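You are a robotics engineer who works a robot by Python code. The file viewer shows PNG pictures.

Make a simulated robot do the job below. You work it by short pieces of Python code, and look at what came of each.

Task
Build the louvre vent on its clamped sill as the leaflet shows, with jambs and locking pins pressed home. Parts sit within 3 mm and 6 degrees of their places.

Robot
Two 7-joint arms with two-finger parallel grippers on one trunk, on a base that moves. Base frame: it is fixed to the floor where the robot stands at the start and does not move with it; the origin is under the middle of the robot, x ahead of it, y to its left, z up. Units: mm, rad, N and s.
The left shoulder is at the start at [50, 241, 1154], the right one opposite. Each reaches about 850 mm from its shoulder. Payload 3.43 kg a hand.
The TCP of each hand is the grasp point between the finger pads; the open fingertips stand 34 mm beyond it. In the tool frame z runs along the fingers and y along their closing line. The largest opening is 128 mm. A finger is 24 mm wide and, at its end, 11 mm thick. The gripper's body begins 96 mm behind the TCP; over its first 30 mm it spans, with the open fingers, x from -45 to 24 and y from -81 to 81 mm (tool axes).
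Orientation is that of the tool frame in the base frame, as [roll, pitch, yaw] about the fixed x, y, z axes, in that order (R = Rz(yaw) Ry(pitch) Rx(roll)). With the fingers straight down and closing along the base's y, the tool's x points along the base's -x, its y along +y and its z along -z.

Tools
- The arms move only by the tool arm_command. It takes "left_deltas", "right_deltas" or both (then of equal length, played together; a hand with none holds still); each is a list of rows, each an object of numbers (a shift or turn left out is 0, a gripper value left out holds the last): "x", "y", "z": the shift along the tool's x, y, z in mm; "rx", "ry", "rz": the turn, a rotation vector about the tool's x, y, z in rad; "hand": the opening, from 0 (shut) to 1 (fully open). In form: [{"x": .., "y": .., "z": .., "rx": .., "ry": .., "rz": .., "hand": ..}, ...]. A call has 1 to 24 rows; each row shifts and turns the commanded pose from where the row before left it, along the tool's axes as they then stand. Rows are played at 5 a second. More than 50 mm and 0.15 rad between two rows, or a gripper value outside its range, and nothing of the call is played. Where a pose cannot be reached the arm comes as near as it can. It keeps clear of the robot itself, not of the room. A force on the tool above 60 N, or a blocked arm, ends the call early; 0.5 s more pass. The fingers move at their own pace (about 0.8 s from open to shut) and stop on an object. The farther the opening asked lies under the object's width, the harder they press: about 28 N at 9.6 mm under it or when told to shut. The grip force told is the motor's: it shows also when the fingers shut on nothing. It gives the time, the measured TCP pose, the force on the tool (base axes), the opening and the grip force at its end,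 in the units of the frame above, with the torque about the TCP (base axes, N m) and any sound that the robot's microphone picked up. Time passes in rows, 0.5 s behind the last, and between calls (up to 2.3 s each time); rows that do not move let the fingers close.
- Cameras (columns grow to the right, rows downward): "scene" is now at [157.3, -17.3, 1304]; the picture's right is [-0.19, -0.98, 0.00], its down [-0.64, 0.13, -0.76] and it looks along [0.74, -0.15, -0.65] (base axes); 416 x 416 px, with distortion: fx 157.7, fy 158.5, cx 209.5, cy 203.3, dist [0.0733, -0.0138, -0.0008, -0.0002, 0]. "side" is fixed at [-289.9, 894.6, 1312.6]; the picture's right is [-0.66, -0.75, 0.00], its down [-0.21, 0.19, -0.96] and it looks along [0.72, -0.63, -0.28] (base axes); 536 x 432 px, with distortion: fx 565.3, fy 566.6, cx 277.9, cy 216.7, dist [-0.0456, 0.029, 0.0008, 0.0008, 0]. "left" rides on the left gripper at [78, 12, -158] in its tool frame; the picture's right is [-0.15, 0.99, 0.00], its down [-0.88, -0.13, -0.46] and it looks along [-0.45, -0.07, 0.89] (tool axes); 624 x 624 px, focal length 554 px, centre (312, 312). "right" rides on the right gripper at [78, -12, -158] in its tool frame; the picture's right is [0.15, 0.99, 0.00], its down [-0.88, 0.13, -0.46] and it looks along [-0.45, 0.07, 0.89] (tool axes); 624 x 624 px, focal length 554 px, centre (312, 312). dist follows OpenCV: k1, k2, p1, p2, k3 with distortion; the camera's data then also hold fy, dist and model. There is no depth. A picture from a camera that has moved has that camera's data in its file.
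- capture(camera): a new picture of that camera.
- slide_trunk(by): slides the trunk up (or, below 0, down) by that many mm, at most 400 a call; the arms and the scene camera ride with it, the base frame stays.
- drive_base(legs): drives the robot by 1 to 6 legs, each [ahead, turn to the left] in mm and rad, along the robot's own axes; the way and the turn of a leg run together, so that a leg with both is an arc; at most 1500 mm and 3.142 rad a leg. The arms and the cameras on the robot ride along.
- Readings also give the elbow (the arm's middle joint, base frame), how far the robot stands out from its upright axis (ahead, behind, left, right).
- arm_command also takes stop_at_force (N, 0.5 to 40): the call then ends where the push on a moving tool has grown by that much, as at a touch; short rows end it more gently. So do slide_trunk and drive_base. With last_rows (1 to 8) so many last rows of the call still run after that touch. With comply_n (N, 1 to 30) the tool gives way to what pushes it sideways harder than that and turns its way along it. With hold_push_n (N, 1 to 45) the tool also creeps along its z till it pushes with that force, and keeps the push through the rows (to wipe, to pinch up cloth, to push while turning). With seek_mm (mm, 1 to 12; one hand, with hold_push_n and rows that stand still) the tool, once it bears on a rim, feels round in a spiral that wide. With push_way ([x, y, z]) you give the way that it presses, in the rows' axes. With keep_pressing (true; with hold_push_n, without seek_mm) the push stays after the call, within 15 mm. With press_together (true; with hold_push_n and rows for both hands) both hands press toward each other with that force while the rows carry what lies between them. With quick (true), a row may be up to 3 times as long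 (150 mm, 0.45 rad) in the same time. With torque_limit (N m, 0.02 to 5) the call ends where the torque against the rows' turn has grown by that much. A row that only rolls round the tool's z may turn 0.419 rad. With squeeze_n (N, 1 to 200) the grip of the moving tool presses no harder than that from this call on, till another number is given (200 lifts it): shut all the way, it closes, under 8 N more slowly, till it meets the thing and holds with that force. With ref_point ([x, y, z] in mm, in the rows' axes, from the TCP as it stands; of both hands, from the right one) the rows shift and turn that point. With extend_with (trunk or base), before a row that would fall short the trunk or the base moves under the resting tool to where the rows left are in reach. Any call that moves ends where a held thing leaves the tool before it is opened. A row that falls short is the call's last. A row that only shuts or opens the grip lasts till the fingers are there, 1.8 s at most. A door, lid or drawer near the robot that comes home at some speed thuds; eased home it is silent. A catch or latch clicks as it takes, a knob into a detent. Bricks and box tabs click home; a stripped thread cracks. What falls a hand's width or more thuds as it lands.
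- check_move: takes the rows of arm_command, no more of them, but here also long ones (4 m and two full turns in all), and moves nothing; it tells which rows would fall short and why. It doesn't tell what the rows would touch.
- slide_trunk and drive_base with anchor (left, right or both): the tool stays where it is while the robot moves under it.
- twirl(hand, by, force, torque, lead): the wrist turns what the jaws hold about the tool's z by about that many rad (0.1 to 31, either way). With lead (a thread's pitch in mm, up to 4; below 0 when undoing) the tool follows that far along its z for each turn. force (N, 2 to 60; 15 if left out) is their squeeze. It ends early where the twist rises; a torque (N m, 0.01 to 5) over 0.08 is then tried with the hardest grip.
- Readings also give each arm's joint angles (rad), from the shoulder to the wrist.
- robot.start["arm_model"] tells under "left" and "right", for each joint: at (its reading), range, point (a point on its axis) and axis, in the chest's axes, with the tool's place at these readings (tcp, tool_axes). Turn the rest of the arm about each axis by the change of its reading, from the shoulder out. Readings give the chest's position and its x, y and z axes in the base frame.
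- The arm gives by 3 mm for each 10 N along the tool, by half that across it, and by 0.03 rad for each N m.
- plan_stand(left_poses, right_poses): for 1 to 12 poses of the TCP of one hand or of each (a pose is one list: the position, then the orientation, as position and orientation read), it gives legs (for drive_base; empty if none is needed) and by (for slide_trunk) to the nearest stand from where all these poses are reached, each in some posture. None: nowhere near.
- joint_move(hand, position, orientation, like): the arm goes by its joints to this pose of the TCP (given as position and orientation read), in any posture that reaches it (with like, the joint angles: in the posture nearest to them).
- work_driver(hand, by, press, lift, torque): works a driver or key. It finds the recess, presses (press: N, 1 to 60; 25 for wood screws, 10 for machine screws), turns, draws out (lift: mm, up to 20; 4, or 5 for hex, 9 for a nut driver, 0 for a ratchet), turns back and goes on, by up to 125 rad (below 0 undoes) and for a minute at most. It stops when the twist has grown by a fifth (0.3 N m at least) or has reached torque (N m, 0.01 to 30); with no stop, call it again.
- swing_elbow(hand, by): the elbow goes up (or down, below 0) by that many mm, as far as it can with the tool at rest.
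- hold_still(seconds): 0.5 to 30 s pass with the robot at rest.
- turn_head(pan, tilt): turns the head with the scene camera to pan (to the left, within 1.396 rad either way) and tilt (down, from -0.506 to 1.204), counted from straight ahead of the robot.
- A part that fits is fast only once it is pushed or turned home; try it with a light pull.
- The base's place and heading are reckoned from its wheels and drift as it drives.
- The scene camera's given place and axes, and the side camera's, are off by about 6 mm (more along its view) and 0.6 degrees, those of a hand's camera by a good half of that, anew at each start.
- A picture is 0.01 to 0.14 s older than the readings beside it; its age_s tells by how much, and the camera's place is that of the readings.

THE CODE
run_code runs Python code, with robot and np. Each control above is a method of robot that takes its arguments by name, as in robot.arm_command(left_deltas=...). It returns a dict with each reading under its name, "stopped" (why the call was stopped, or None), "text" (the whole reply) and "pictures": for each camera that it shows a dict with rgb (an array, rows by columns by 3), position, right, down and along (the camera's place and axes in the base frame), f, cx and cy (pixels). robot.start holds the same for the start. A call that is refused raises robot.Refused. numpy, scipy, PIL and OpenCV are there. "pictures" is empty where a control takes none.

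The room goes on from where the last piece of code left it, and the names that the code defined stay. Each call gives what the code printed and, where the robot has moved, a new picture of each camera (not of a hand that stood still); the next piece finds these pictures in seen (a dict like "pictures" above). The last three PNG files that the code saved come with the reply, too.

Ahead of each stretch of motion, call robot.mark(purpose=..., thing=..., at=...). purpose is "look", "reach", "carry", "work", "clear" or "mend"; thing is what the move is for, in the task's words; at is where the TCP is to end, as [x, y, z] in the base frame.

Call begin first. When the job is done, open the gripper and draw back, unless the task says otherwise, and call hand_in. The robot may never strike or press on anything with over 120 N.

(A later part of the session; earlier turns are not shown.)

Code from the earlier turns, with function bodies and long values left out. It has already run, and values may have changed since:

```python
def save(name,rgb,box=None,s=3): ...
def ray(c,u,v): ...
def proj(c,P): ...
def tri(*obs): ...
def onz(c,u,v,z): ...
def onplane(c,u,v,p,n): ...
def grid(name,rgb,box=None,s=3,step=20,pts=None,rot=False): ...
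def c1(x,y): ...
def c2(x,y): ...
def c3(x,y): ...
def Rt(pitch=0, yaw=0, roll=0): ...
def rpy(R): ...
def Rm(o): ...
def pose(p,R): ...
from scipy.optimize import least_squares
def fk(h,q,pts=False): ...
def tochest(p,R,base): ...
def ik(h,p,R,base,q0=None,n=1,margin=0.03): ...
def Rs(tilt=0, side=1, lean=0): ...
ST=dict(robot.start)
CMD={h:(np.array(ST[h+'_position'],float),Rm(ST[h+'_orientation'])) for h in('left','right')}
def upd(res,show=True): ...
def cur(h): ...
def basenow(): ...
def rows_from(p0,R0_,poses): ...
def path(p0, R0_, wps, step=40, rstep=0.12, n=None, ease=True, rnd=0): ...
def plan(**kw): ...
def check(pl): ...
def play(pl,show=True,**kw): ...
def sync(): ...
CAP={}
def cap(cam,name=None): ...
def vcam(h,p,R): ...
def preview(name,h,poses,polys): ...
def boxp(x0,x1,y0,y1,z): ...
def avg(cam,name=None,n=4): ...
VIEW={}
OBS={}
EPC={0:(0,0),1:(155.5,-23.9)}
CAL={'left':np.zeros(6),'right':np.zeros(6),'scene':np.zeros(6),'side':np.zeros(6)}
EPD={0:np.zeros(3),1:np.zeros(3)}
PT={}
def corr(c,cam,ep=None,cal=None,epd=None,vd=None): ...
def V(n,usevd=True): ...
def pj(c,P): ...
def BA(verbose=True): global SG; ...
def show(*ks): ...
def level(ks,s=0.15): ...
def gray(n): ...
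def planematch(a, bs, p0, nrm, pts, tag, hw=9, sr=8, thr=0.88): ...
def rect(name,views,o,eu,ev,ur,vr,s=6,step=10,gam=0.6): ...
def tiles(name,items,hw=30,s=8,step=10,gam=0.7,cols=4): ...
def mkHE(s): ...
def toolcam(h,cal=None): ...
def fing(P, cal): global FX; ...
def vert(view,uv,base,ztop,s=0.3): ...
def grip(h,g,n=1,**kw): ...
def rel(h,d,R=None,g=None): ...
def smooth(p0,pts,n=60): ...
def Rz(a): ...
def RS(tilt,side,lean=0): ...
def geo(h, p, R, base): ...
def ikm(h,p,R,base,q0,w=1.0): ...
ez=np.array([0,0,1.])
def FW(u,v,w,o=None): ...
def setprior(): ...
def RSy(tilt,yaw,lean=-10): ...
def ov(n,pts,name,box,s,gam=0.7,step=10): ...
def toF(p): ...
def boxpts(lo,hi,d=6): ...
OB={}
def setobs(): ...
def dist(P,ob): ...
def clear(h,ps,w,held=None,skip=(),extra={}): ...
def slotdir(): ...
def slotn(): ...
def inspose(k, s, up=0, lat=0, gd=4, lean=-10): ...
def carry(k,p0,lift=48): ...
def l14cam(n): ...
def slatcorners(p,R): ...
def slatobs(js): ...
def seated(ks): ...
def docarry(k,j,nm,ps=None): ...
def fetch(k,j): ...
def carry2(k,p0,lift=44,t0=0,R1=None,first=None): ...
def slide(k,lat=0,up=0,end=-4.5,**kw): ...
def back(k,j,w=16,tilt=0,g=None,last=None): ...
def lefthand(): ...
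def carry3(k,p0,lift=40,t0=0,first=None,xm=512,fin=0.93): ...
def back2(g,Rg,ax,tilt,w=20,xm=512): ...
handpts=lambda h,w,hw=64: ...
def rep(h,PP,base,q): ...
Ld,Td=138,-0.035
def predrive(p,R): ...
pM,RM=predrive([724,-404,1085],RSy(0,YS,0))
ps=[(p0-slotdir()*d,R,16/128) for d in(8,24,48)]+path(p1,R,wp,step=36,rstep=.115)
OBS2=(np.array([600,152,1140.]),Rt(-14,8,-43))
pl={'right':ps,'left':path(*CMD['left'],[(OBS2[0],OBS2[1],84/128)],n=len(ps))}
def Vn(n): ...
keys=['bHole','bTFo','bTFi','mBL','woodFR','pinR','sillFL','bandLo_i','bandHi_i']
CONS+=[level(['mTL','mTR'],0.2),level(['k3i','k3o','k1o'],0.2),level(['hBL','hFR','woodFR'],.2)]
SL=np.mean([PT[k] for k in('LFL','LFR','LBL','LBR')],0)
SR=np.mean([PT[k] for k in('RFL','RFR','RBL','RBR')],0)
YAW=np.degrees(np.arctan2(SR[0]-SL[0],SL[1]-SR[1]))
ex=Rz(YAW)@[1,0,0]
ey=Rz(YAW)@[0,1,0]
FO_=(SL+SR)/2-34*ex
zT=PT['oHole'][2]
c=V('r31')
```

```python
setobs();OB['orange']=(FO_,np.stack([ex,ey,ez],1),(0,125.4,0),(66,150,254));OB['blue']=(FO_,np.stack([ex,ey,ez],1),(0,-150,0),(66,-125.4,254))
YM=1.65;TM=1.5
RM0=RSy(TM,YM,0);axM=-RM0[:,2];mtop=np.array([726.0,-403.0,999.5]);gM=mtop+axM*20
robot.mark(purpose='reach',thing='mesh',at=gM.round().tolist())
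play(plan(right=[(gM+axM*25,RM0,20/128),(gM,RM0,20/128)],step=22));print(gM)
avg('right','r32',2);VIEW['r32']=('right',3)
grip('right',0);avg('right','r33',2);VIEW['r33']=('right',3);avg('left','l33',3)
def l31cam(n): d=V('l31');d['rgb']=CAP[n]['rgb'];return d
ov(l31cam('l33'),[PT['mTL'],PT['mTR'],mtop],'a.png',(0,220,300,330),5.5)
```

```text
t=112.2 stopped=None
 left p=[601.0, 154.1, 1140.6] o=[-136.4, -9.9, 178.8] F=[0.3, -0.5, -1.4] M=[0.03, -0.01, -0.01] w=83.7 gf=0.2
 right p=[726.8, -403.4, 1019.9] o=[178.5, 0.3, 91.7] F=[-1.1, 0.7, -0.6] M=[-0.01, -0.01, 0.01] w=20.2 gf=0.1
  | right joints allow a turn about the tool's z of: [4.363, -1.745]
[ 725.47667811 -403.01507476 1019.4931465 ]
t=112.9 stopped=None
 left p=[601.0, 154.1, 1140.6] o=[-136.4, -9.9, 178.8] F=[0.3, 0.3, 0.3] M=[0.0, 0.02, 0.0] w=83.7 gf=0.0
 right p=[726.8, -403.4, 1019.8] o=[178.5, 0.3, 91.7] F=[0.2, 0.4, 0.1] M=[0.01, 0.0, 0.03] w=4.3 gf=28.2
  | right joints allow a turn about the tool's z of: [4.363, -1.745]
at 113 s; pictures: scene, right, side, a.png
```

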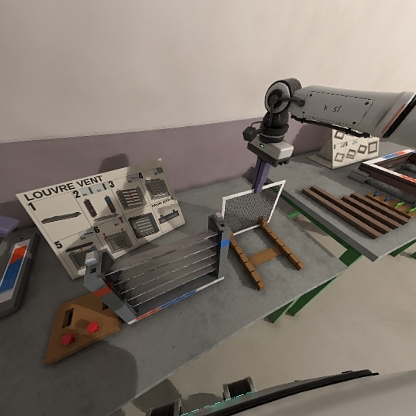

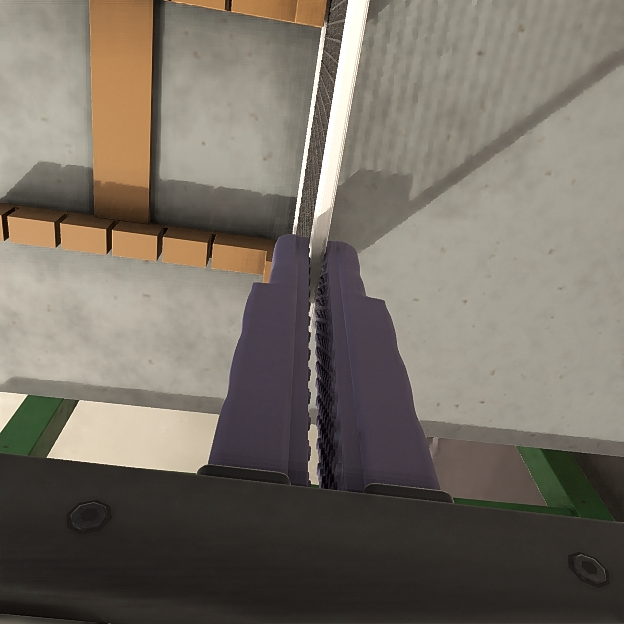

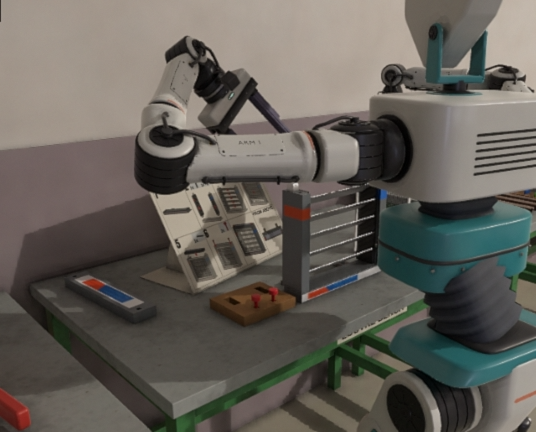

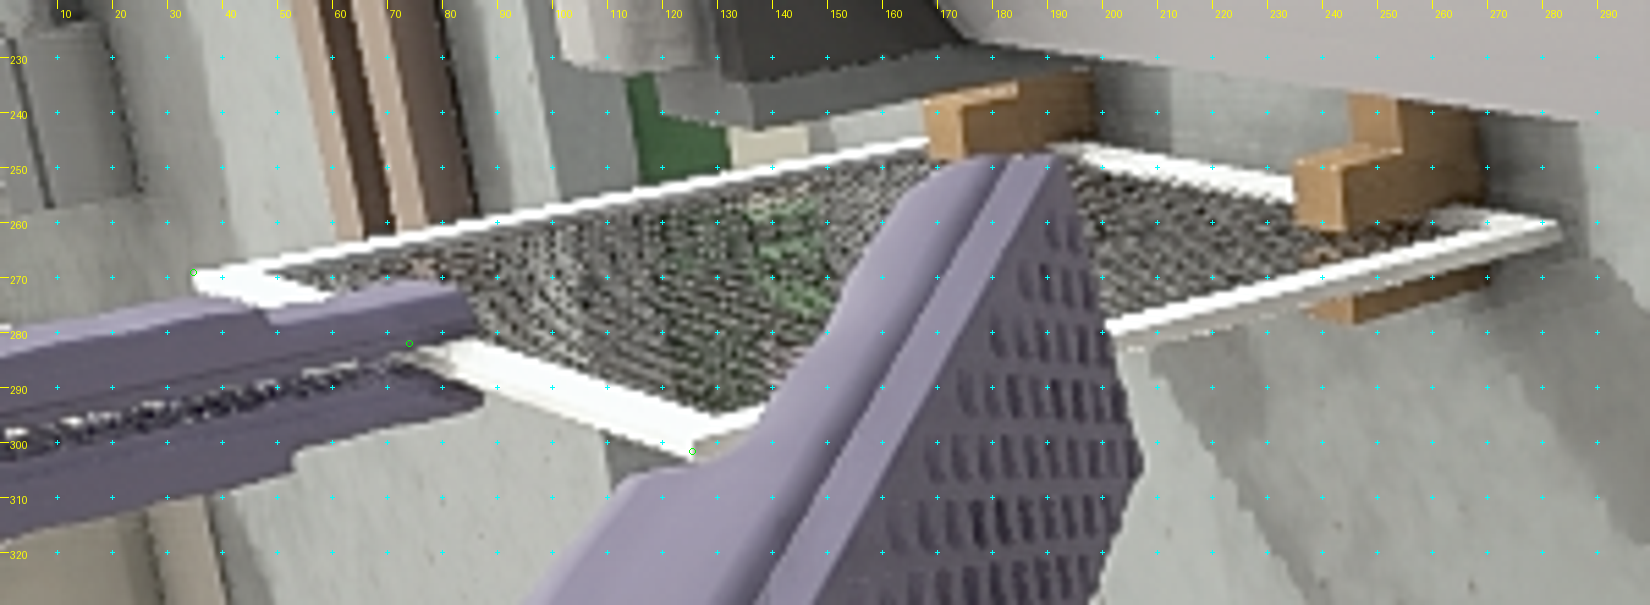

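```python
RMi=RSy(0,YAW,0);MH=232.
def mpose(gap,du=0,dv=0): return FW(5.65+du,dv,233.4+gap+MH+20)
meshpts=np.array([[x,y,z] for x in np.linspace(-130,130,27) for y in(-2.5,2.5) for z in np.linspace(20,252,24)])
p1=gM+axM*52;pe=mpose(6)
pts=smooth(p1,[p1+[-3,0,60],[630,-403,1215],[586,-385,1292],[586,-250,1292],pe+[0,-30,12],pe],n=60)
wp=[(p,RSy(TM*max(0,1-i/20),YM+(YAW-YM)*min(1,i/20),0),None) for i,p in enumerate(pts)]
ps=[(gM+axM*z,RM0,None) for z in(8,28,52)]+path(p1,RM0,wp,step=32)
clear('right',ps,4,meshpts,skip=('mesh','combL','combR','table'),extra=lefthand());check({'right':ps});print(len(ps));print(np.array([p for p,_,_ in ps]).round())
```

```text
{'orange': ('hand 233@21', 'held -5@21'), 'blue': ('hand 144@0', 'held -8@21'), 'Lf2': ('hand 152@21', 'held 20@21')}
every row is in reach
22
[[ 725. -403. 1027.]
 [ 725. -403. 1047.]
 [ 724. -403. 1071.]
 [ 722. -403. 1087.]
 [ 714. -403. 1116.]
 [ 699. -403. 1143.]
 [ 681. -402. 1168.]
 [ 660. -401. 1191.]
 [ 640. -399. 1213.]
 [ 621. -396. 1237.]
 [ 604. -386. 1261.]
 [ 593. -365. 1280.]
 [ 588. -336. 1288.]
 [ 587. -305. 1291.]
 [ 586. -274. 1292.]
 [ 586. -244. 1291.]
 [ 585. -213. 1291.]
 [ 585. -182. 1290.]
 [ 585. -151. 1289.]
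 [ 584. -121. 1287.]
 [ 584.  -90. 1282.]
 [ 584.  -76. 1277.]]
at 113 s; pictures: scene, side
```

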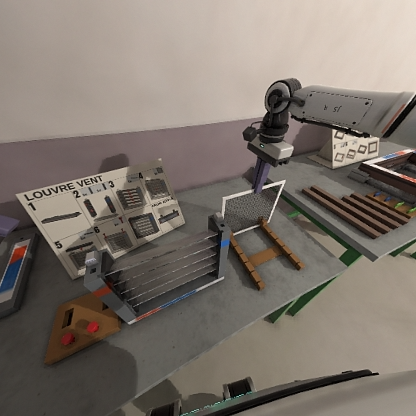

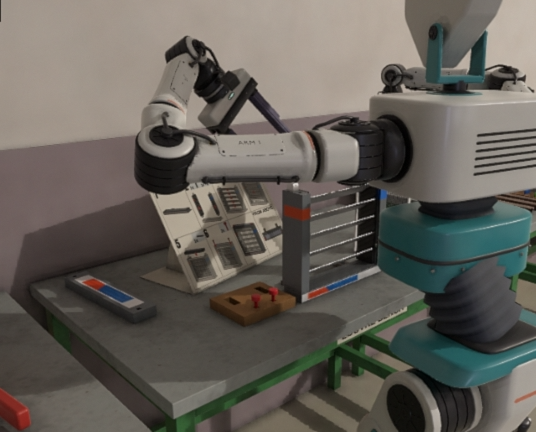

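```python
robot.mark(purpose='carry',thing='mesh',at=mpose(-226).round().tolist())
play({'right':ps});print(CMD['right'][0],ST['right_joint angles'],ST['trunk travel left (down, up)'])
avg('left','l34',4);avg('right','r34',2);avg('scene','sc34',6);avg('side','sd34',4)
def meshcorn(p,R): return np.array([[x,y,252] for x in(130,-130) for y in(-2.5,2.5)])@R.T+p
gro=[FW(u,v,233.4) for v in(131.6,-131.6) for u in(2.4,8.9)]
c=l31cam('l34');g=(255*(c['rgb']/255.)**0.8).astype(np.uint8);uv=pj(c,np.vstack([meshcorn(*CMD['right']),gro]))
tiles('a.png',[(g,335,182,uv),(g,118,178,uv)],hw=32,s=13,step=5,gam=1)
grid('b.png',CAP['sc34']['rgb'],(60,170,260,320),8,step=10)
```

```text
t=117.8 stopped=None
 left p=[601.0, 154.1, 1140.6] o=[-136.4, -9.9, 178.8] F=[0.3, 0.6, -0.5] M=[0.04, 0.0, 0.03] w=83.7 gf=0.0
 right p=[584.3, -77.6, 1277.5] o=[179.9, -0.1, 91.7] F=[0.0, 0.2, -1.1] M=[0.0, -0.01, 0.01] w=4.3 gf=27.8
  | right joints allow a turn about the tool's z of: [2.618, -2.443]
[ 584.12620618  -75.75770038 1277.46798423] [2.592, 0.005, -1.852, 1.108, -0.548, 1.827, -0.702] [-329.0, 72.0]
at 118 s; pictures: scene, right, side, a.png, b.png
```

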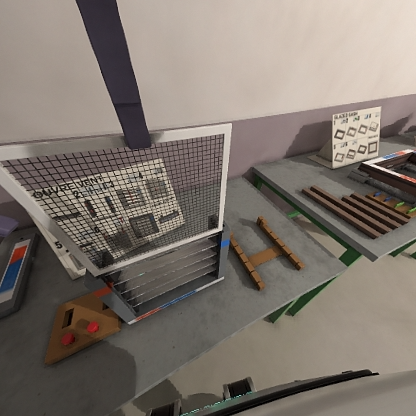

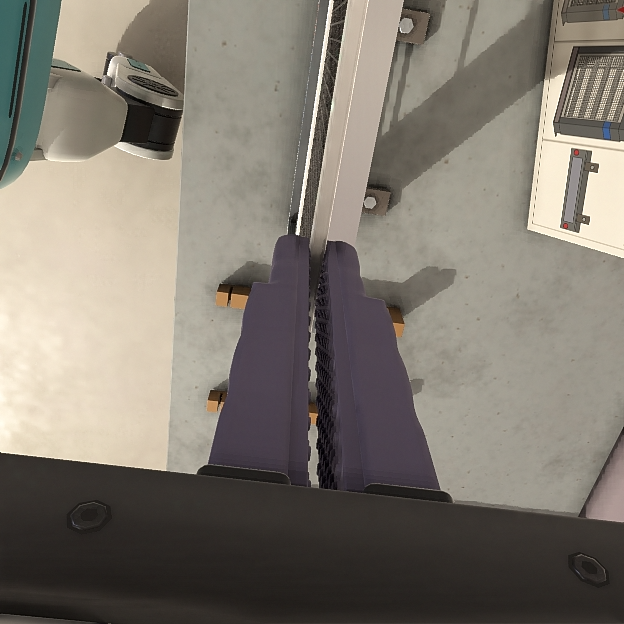

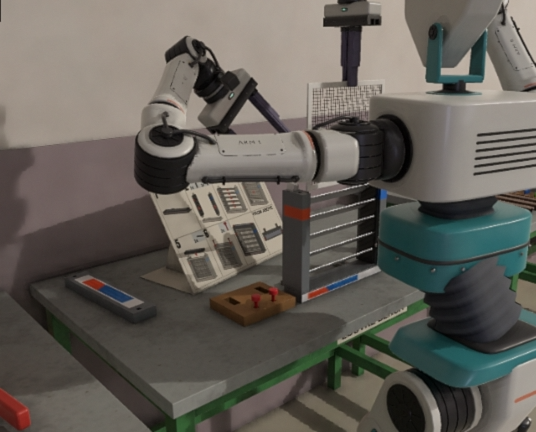

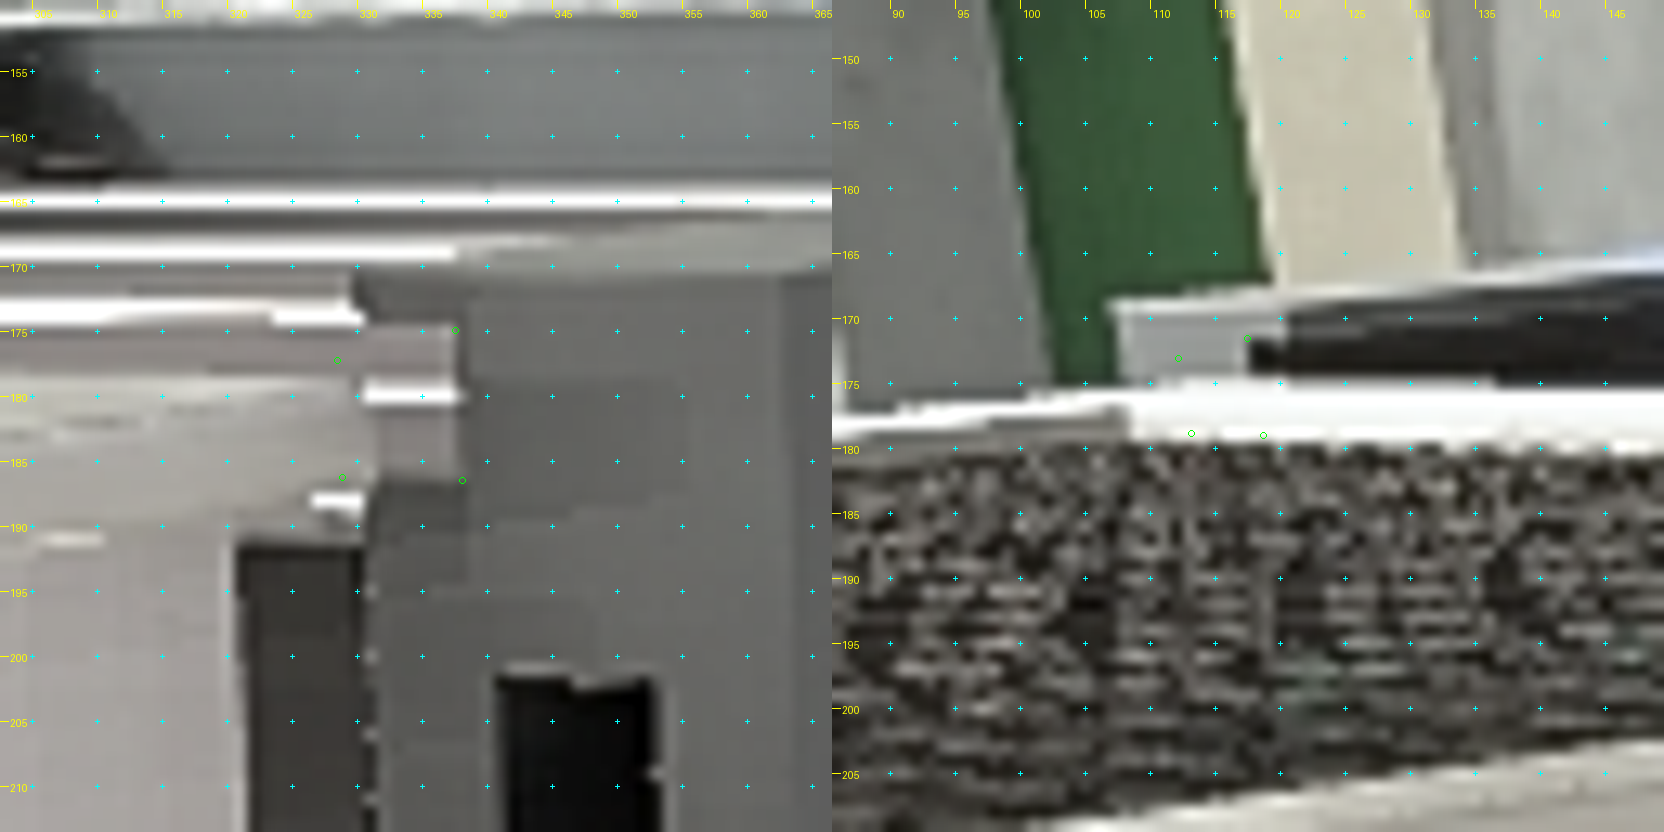

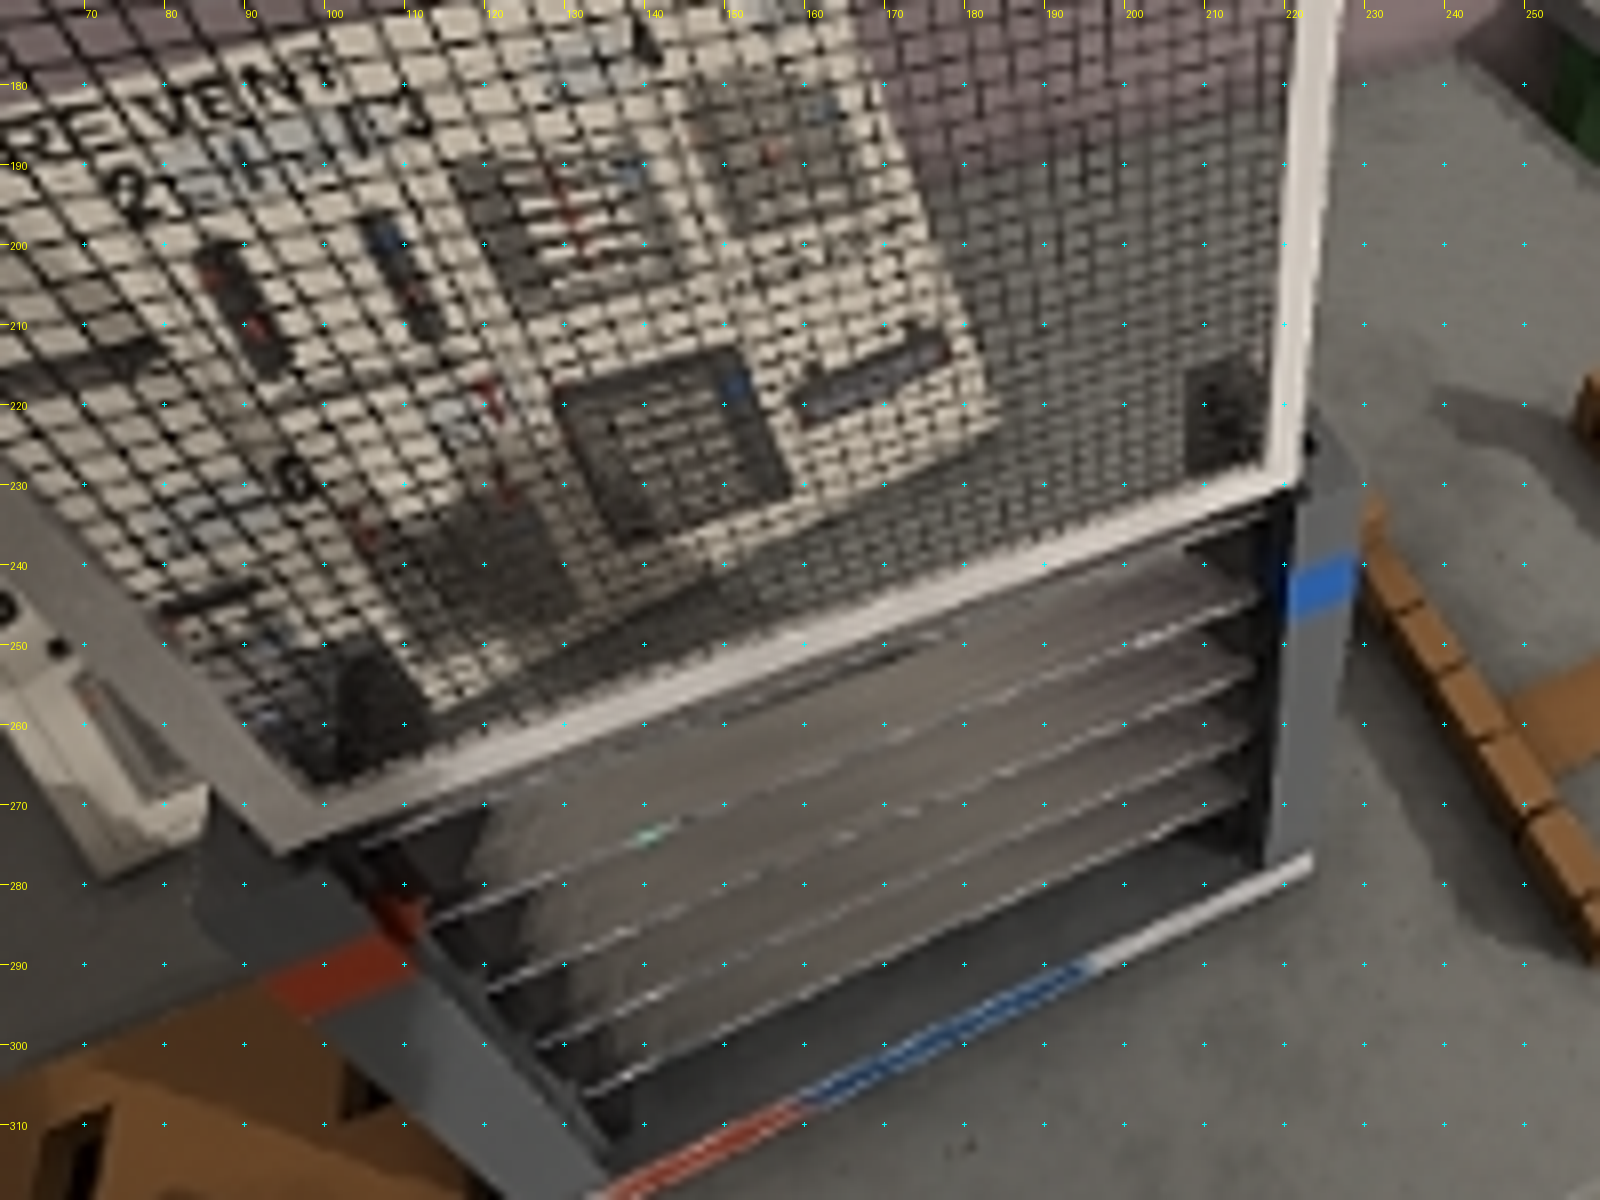

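```python
c=l31cam('l34')
grid('a.png',c['rgb'],(0,140,380,270),4.8,step=10,pts=pj(c,np.vstack([meshcorn(*CMD['right']),gro])))
a=c['rgb'].astype(float).mean(2)
np.set_printoptions(linewidth=250)
print('cols 320..340');print(np.c_[np.arange(168,196),a[168:196,320:341].round().astype(int)])
print('cols 106..124');print(np.c_[np.arange(166,184),a[166:184,104:125].round().astype(int)])
```

```text
cols 320..340
[[168 172 172 173 172 174 175 175 175 176 176 175 175 176 175 177 181 182 181 180 181 183]
 [169 255 255 255 255 255 255 255 255 255 255 255 255 255 255 255 254 252 248 166 164 146]
 [170 108 108 108 108 108 109 111 110 110 113 108 113 121 122 121 120 119 123 118 124 125]
 [171 117 118 117 118 118 119 120 118 118 127  64  74  74  81  82  82  84  85  89  93  93]
 [172 111 111 111 112 110 110 110 108 109 124  51  64  75  74  73  73  72  72  73  72  83]
 [173 245 239 234 225 216 210 209 208 210 226  78  53  76  75  76  74  72  74  73  88  87]
 [174 157 154 153 153 255 255 255 255 255 255 255  77  66  76  74  72  70  75  65  85  84]
 [175 112 113 112 107 110 105 104 102 102 105 115 118 126 126 125 127 127 146  72  85  86]
 [176 119 121 121 120 119 116 117 116 115 115 116 119 117 119 120 118 119 126  70  83  84]
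 [177 119 119 118 118 118 119 119 117 117 119 119 116 114 117 115 115 117 124  63  84  85]
 [178 107 109 110 110 111 112 112 114 113 114 110 110 105 105 105 106 106 118  58  83  85]
 [179 198 198 197 194 189 179 168 161 153 143 106 186 169 170 169 167 170 176  69  64  71]
 [180 180 179 172 159 148 145 147 149 154 143 134 255 255 255 255 255 255 255 126  65  71]
 [181 152 160 153 151 153 152 143 144 140 135 123 112  98  93  94  95  97 107  61  64  72]
 [182 154 152 149 148 143 140 136 133 130 127 127 117 101 104 102 103 103 111  74  67  71]
 [183 147 146 143 143 141 138 136 133 135 131 130 125 106 110 109 109 110 114  76  69  71]
 [184 148 148 147 148 147 143 140 138 134 131 131 129 106 110 109 110 110 115  75  68  71]
 [185 149 148 146 144 143 142 142 141 141 140 141 135 107 111 113 109 108 110  81  66  69]
 [186 147 147 145 145 144 143 142 140 136 130 132 147  83  83  87  89  95  99  85  69  71]
 [187 148 148 144 140 139 138 127 125 116 113 129  96  50  55  55  53  53  60  52  68  70]
 [188 143 143 140 137 127 117 117 255 255 255 255  67  51  56  54  54  54  54  54  73  71]
 [189 132 119 123 120 119 120 119 114  92 133 165  49  54  59  58  58  58  58  57  71  70]
 [190 138 123 115 120 123 124 124 108  80  81  92  46  61  60  57  57  57  55  55  69  67]
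 [191 134  86  65  73  80  84  89  94  87  91  97  49  59  56  67  67  68  69  67  81  77]
 [192 151  30  18  22  21  22  24  26  24  31  17  54  70  66  66  65  66  66  66  79  76]
 [193 155  30  30  33  32  37  36  36  35  36  14  68  67  65  65  65  65  66  64  77  76]
 [194 160  31  31  34  34  36  36  36  36  37  15  66  66  64  64  64  64  63  64  76  76]
 [195 159  33  32  37  36  36  36  36  36  36  25  99  65  63  62  63  77  76  76  76  77]]
cols 106..124
[[166  45  44  44  46  47  46  48  52  51  50  51  52  50  49  41  93 190 173 174 172 170]
 [167  42  44  43  45  43  42  45  45  44  44  41  46  43  45  45  52 192 174 175 173 176]
 [168  43  44  40  40  49  45  50  50  51  96  92 132 131 164 189 179 194 196 204 210 214]
 [169  43  41  41 118 199 191 218 218 216 211 204 199 195 191 187 185 164 135 114  96  76]
 [170  46  45  39  70 152 136 134 134 132 132 131 130 129 129 129 130 124  44  48  48  49]
 [171  38  44  41  41 158 142 138 137 138 137 137 136 137 144 146 153 159  64  69  69  70]
 [172  40  46  43  41 141 139 136 136 134 134 133 133 135 139  36  38  70  24  29  29  26]
 [173  43  45  44  40 119 143 137 137 134 134 133 133 136 152  24  10  20  20  21  19  17]
 [174  38  41  40  35 116 143 133 130 124 125 123 121 123 136  50  35  43  23  25  24  24]
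 [175  44  56  54  53  82 127 120 180 176 223 222 221 220 225 211 203 219 146 146 146 146]
 [176 214 254 254 254 254 253 252 252 251 251 251 250 250 251 251 251 252 252 253 253 253]
 [177 237 213 182 128 170 251 250 250 250 249 249 249 249 248 250 249 250 250 249 250 250]
 [178  95  94  94  90 125 222 223 229 230 231 233 236 237 235 241 242 242 242 241 242 242]
 [179 115 115 112 111 118 214 195 189 229 238 230 194 253 253 243 234 253 253 254 239 228]
 [180  41  58  61  69  38  44  81  51  58  55  83  38  51  69  49  47 118  56  52  55 144]
 [181  50  51 115  53  48  36  95  95  20  77  43  55  28  68  66  36  84  56  56  22  56]
 [182  74  63  80  83  61  23  29  97  63  66  64  55  28  26  43  39  31  76  75  73  58]
 [183  37  61  92  64  37  55  57  32  69  78  41  58  62  49  67  90  65  63  92  63  51]]
at 118 s; pictures: a.png
```

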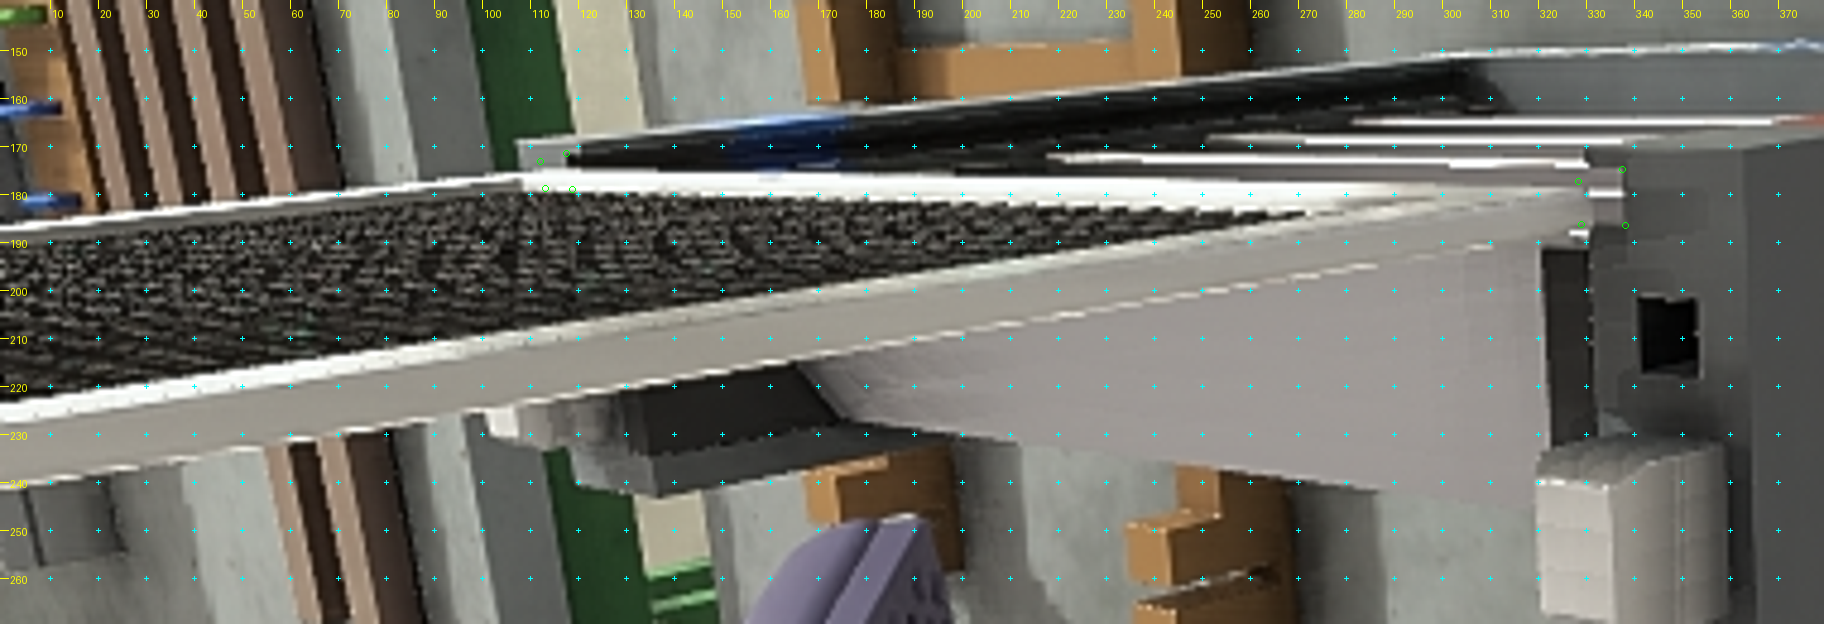

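```python
g=(255*(CAP['sc34']['rgb']/255.)**0.6).astype(np.uint8)
tiles('a.png',[(g,100,285),(g,222,237)],hw=22,s=20,step=5,gam=1)
tiles('b.png',[(g,128,318),(g,220,277),(g,80,335)],hw=20,s=15,step=5,gam=1)
for k in('bandLo_o','bandLo_i','bandHi_i'): print(k,toF(PT[k]))
```

```text
bandLo_o [  -0.4 -149.6  176.2]
bandLo_i [  -0.3 -125.   176.3]
bandHi_i [   0.  -124.9  201.3]
at 118 s; pictures: a.png, b.png
```

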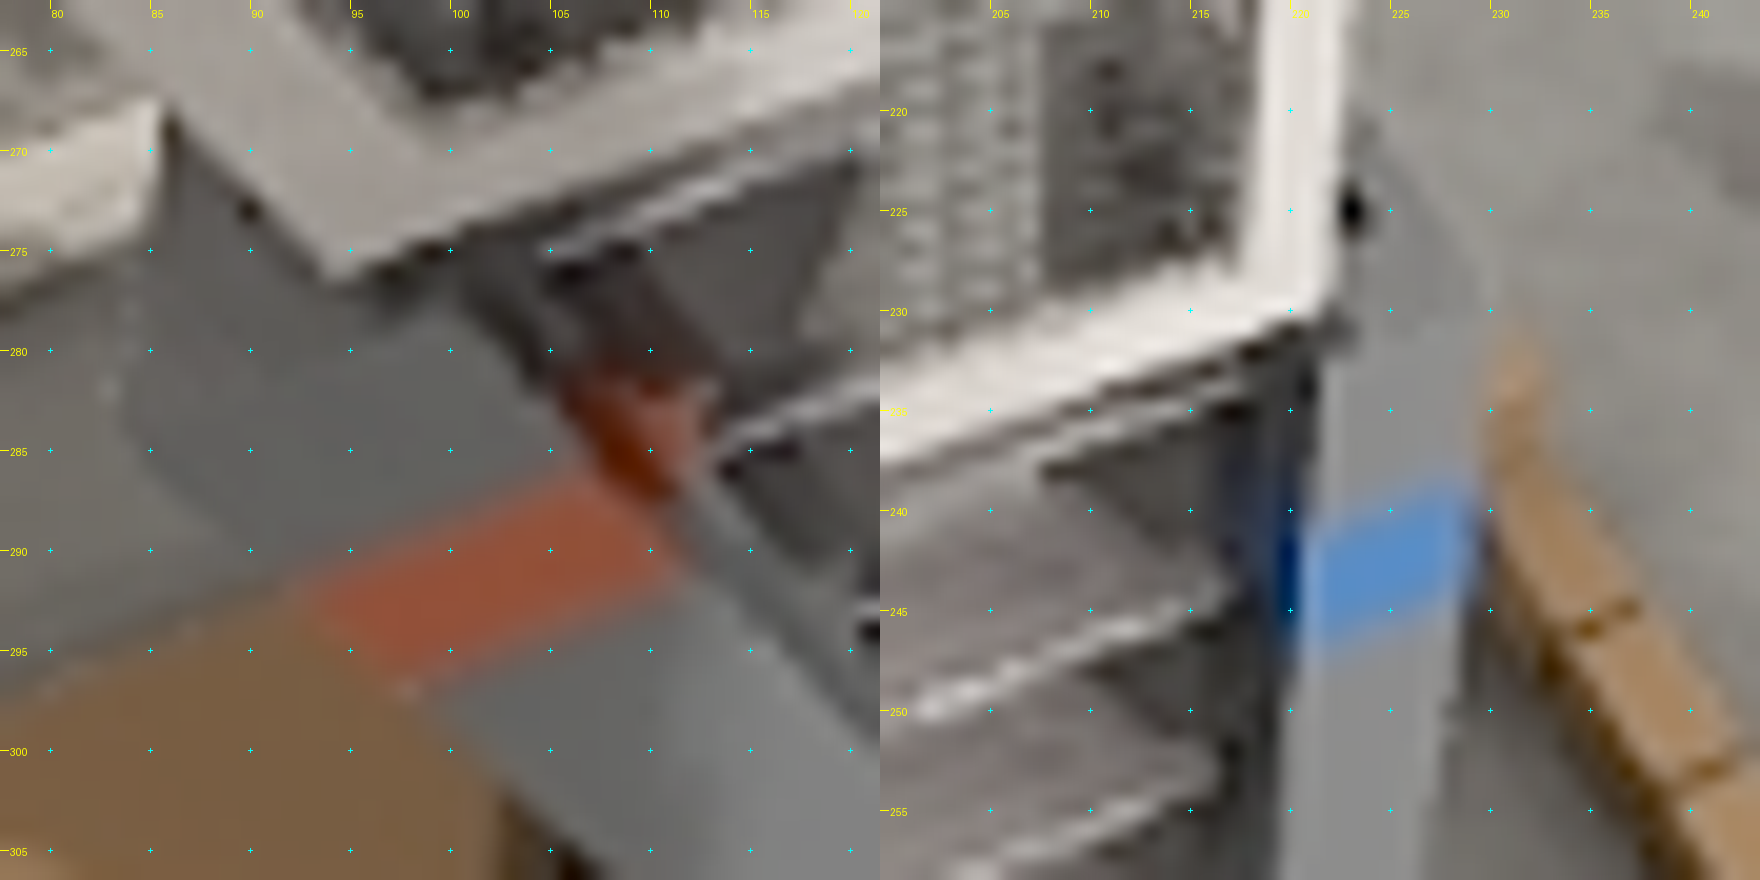

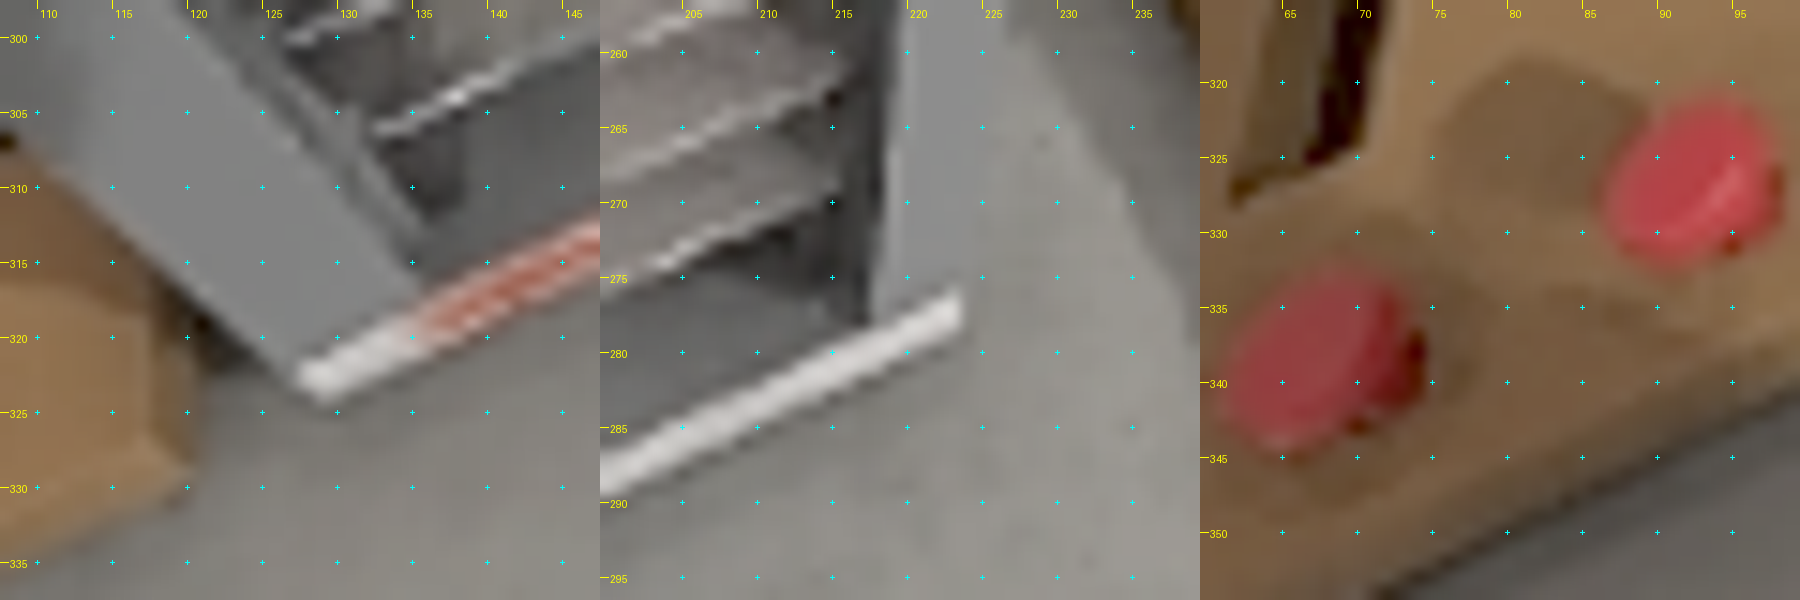

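```python
def pnp(c,cam,P,uv,sig=(4,4,6,.012,.012,.012),px=0.3,show=True):
    P=np.array(P);uv=np.array(uv)
    s=least_squares(lambda x:np.r_[(pj(corr(c,cam,None,x),P)-uv).ravel()/px,(x-CAL[cam])/np.array(sig)],CAL[cam].copy())
    d=corr(c,cam,None,s.x)
    if show: print('pnp',s.x.round(3),np.abs(pj(d,P)-uv).max().round(2))
    return d
P=[FW(0,150.2,201.3),FW(0,150.2,176.3),FW(0,125.3,176.3),FW(0,125.3,201.3),FW(0,-125.3,201.3),FW(0,-125.3,176.3),FW(0,-150.1,176.3),FW(0,-150.1,201.3),FW(0,150,0),FW(0,-150,0),FW(0,-125.3,0),FW(0,125.3,0),FW(0,-150.1,233.4)]
uv=[(92.2,292.2),(97.8,297.2),(112,291),(107,285.7),(221,241.5),(220.6,247.6),(228.4,244.1),(229.3,238),(126.3,321.7),(223.8,275.4),(217.7,278.2),(135.7,316.8),(230.2,229.3)]
csc=pnp(CAP['sc34'],'scene',P,uv)
cl=l31cam('l34')
pL=tri((csc,93.9,277),(cl,330.6,179));pR=tri((csc,221.9,229.7),(cl,112.3,175));print(toF(pL[0]),pL[1],toF(pR[0]),pR[1])
for uvv,u in[((93.9,277),3.9),((221.9,229.7),4.8)]: print(toF(onplane(csc,*uvv,FW(u,0,0),ex)))
```

```text
pnp [ 3.0810e+00 -7.1140e+00 -1.2762e+01 -7.0000e-03  9.0000e-03 -5.0000e-03] 0.76
[  3.5 132.5 239.8] [0.6, 0.6] [   4.6 -128.3  240.3] [0.1, 0.1]
[  3.9 133.2 238.4]
[   4.8 -128.4  239.8]
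at 118 s; pictures: none, as the robot has not moved
```

```python
robot.mark(purpose='work',thing='mesh',at=mpose(-226).round().tolist())
RMi=RSy(0,YAW-0.22,0)
play(plan(right=[(mpose(2.8,-1.05,-2.2),RMi,None)],n=2))
avg('left','l35',4);avg('scene','sc35',6)
def meshview(nl,ns,gap):
    c=l31cam(nl);P=[FW(5.65+u,v,233.4+gap) for v in(130.5,-130.5) for u in(-2.5,2.5)]
    g=(255*(c['rgb']/255.)**0.8).astype(np.uint8);uv=pj(c,np.vstack([P,gro]))
    g2=(255*(CAP[ns]['rgb']/255.)**0.6).astype(np.uint8);uv2=pj(csc,np.array(P[::2]))
    tiles('a.png',[(g,332,182,uv),(g,116,176,uv),(g2,96,278,uv2),(g2,220,230,uv2)],hw=16,s=22,step=5,gam=1,cols=2);print(uv.round(1),uv2.round(1))
    a=c['rgb'].astype(float).mean(2)
    print(np.c_[np.arange(171,191),a[171:191,324:341].round().astype(int)]);print(np.c_[np.arange(168,180),a[168:180,106:125].round().astype(int)])
meshview('l35','sc35',3)
```

```text
t=118.4 stopped=None
 left p=[601.0, 154.0, 1140.6] o=[-136.4, -9.9, 178.8] F=[0.2, 0.2, 0.3] M=[0.02, -0.03, 0.02] w=83.7 gf=0.0
 right p=[585.2, -79.6, 1272.8] o=[179.8, -0.1, 91.7] F=[-0.9, -1.0, -0.6] M=[-0.05, -0.03, -0.06] w=4.3 gf=28.2
  | right joints allow a turn about the tool's z of: [2.618, -2.443]
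[[332.7 176.7]
 [333.1 185.7]
 [115.1 172.7]
 [116.  178.5]
 [337.6 174.9]
 [338.1 186.5]
 [117.5 171.5]
 [118.7 179. ]] [[ 96.1 277.3]
 [222.9 230.9]]
[[171 120 120 120 121 120 122 117  56  63  66  71  73  74  77  80  83  86]
 [172 115 115 117 117 112 116 118  51  62  71  70  70  73  75  77  85  84]
 [173 244 240 237 229 223 221 216  56  59  70  69  70  72  75  76  81  87]
 [174 158 153 154 156 255 255 255  69  56  64  68  68  67  70  71  76  84]
 [175 113 114 112 105 108 103 112 118 128 128 127 129 127 129 104  76  85]
 [176 119 118 118 119 115 114 115 119 121 117 120 120 119 122 105  79  85]
 [177 110 110 111 110 110 110 113 115 115 113 117 116 116 119 125  72  85]
 [178 185 189 190 191 191 175 166 136 109 105 105 105 105 108 105  71  75]
 [179 184 186 179 167 155 143 137 112 153 174 171 169 167 170 159  55  73]
 [180 142 133 129 127 125 121 121 111 255 255 255 255 255 255 255  75  70]
 [181 137 132 125 118 122 119 114  98 100 103 103  98  98 101 107  55  72]
 [182 133 128 126 124 123 120 124 112 100 108 107 107 108 109 122  64  73]
 [183 138 133 130 128 125 122 122 121 108 114 115 115 115 116 122  66  73]
 [184 139 135 132 129 126 123 123 123 109 113 112 114 114 116 125  67  73]
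 [185 138 136 135 134 133 134 130 137 125 120 122 123 114 103  96  63  72]
 [186 133 127 127 124 121 117 113 126  78  75  66  67  66  69  98  71  72]
 [187 117 109 111 111 112 125 145  95  41  52  53  54  54  54  65  61  72]
 [188 255 255 255 255 255 255 255 140  48  52  58  57  57  59  60  62  72]
 [189 108 108 108 110  97 103 108  59  50  57  58  57  57  57  59  59  68]
 [190 119 119 120 122 108  93  89 103  48  56  56  56  69  70  73  73  80]]
[[168  43  38  46  46  52  51  53 107  99 139 130 163 159 179 194 195 207 211 215]
 [169  41  47 178 197 230 230 227 217 211 203 196 194 188 188 191 136 117 100  74]
 [170  44  38 136 138 134 132 132 132 129 128 128 125 122 122 128  58  43  48  50]
 [171  43  39 119 145 135 135 135 135 132 130 130 130 129 131 138  85  51  50  49]
 [172  44  39  97 146 135 133 132 133 129 127 127 129  71  53  60  55  25  27  26]
 [173  46  41  70 149 137 135 134 131 127 127 127 130  83   8   8  12  11  11  11]
 [174  41  38  37 149 133 130 124 122 117 113 112 116  93  53  53  53  54  53  53]
 [175  54  56  56 134 122 174 173 204 239 232 254 254 255 255 255 255 255 255 255]
 [176 255 255 255 255 255 255 253 252 252 251 251 251 251 252 252 252 252 252 251]
 [177 161 112 100  92  92 237 248 244 246 248 247 249 248 244 246 247 247 248 250]
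 [178 107 111 100 101  99 168 240 236 239 236 230 231 231 224 227 238 236 229 228]
 [179 114 115 107  98  93  85 118 107  59 117 154 128  98 197 167 154 132 241 198]]
at 118 s; pictures: scene, right, side, a.png
```

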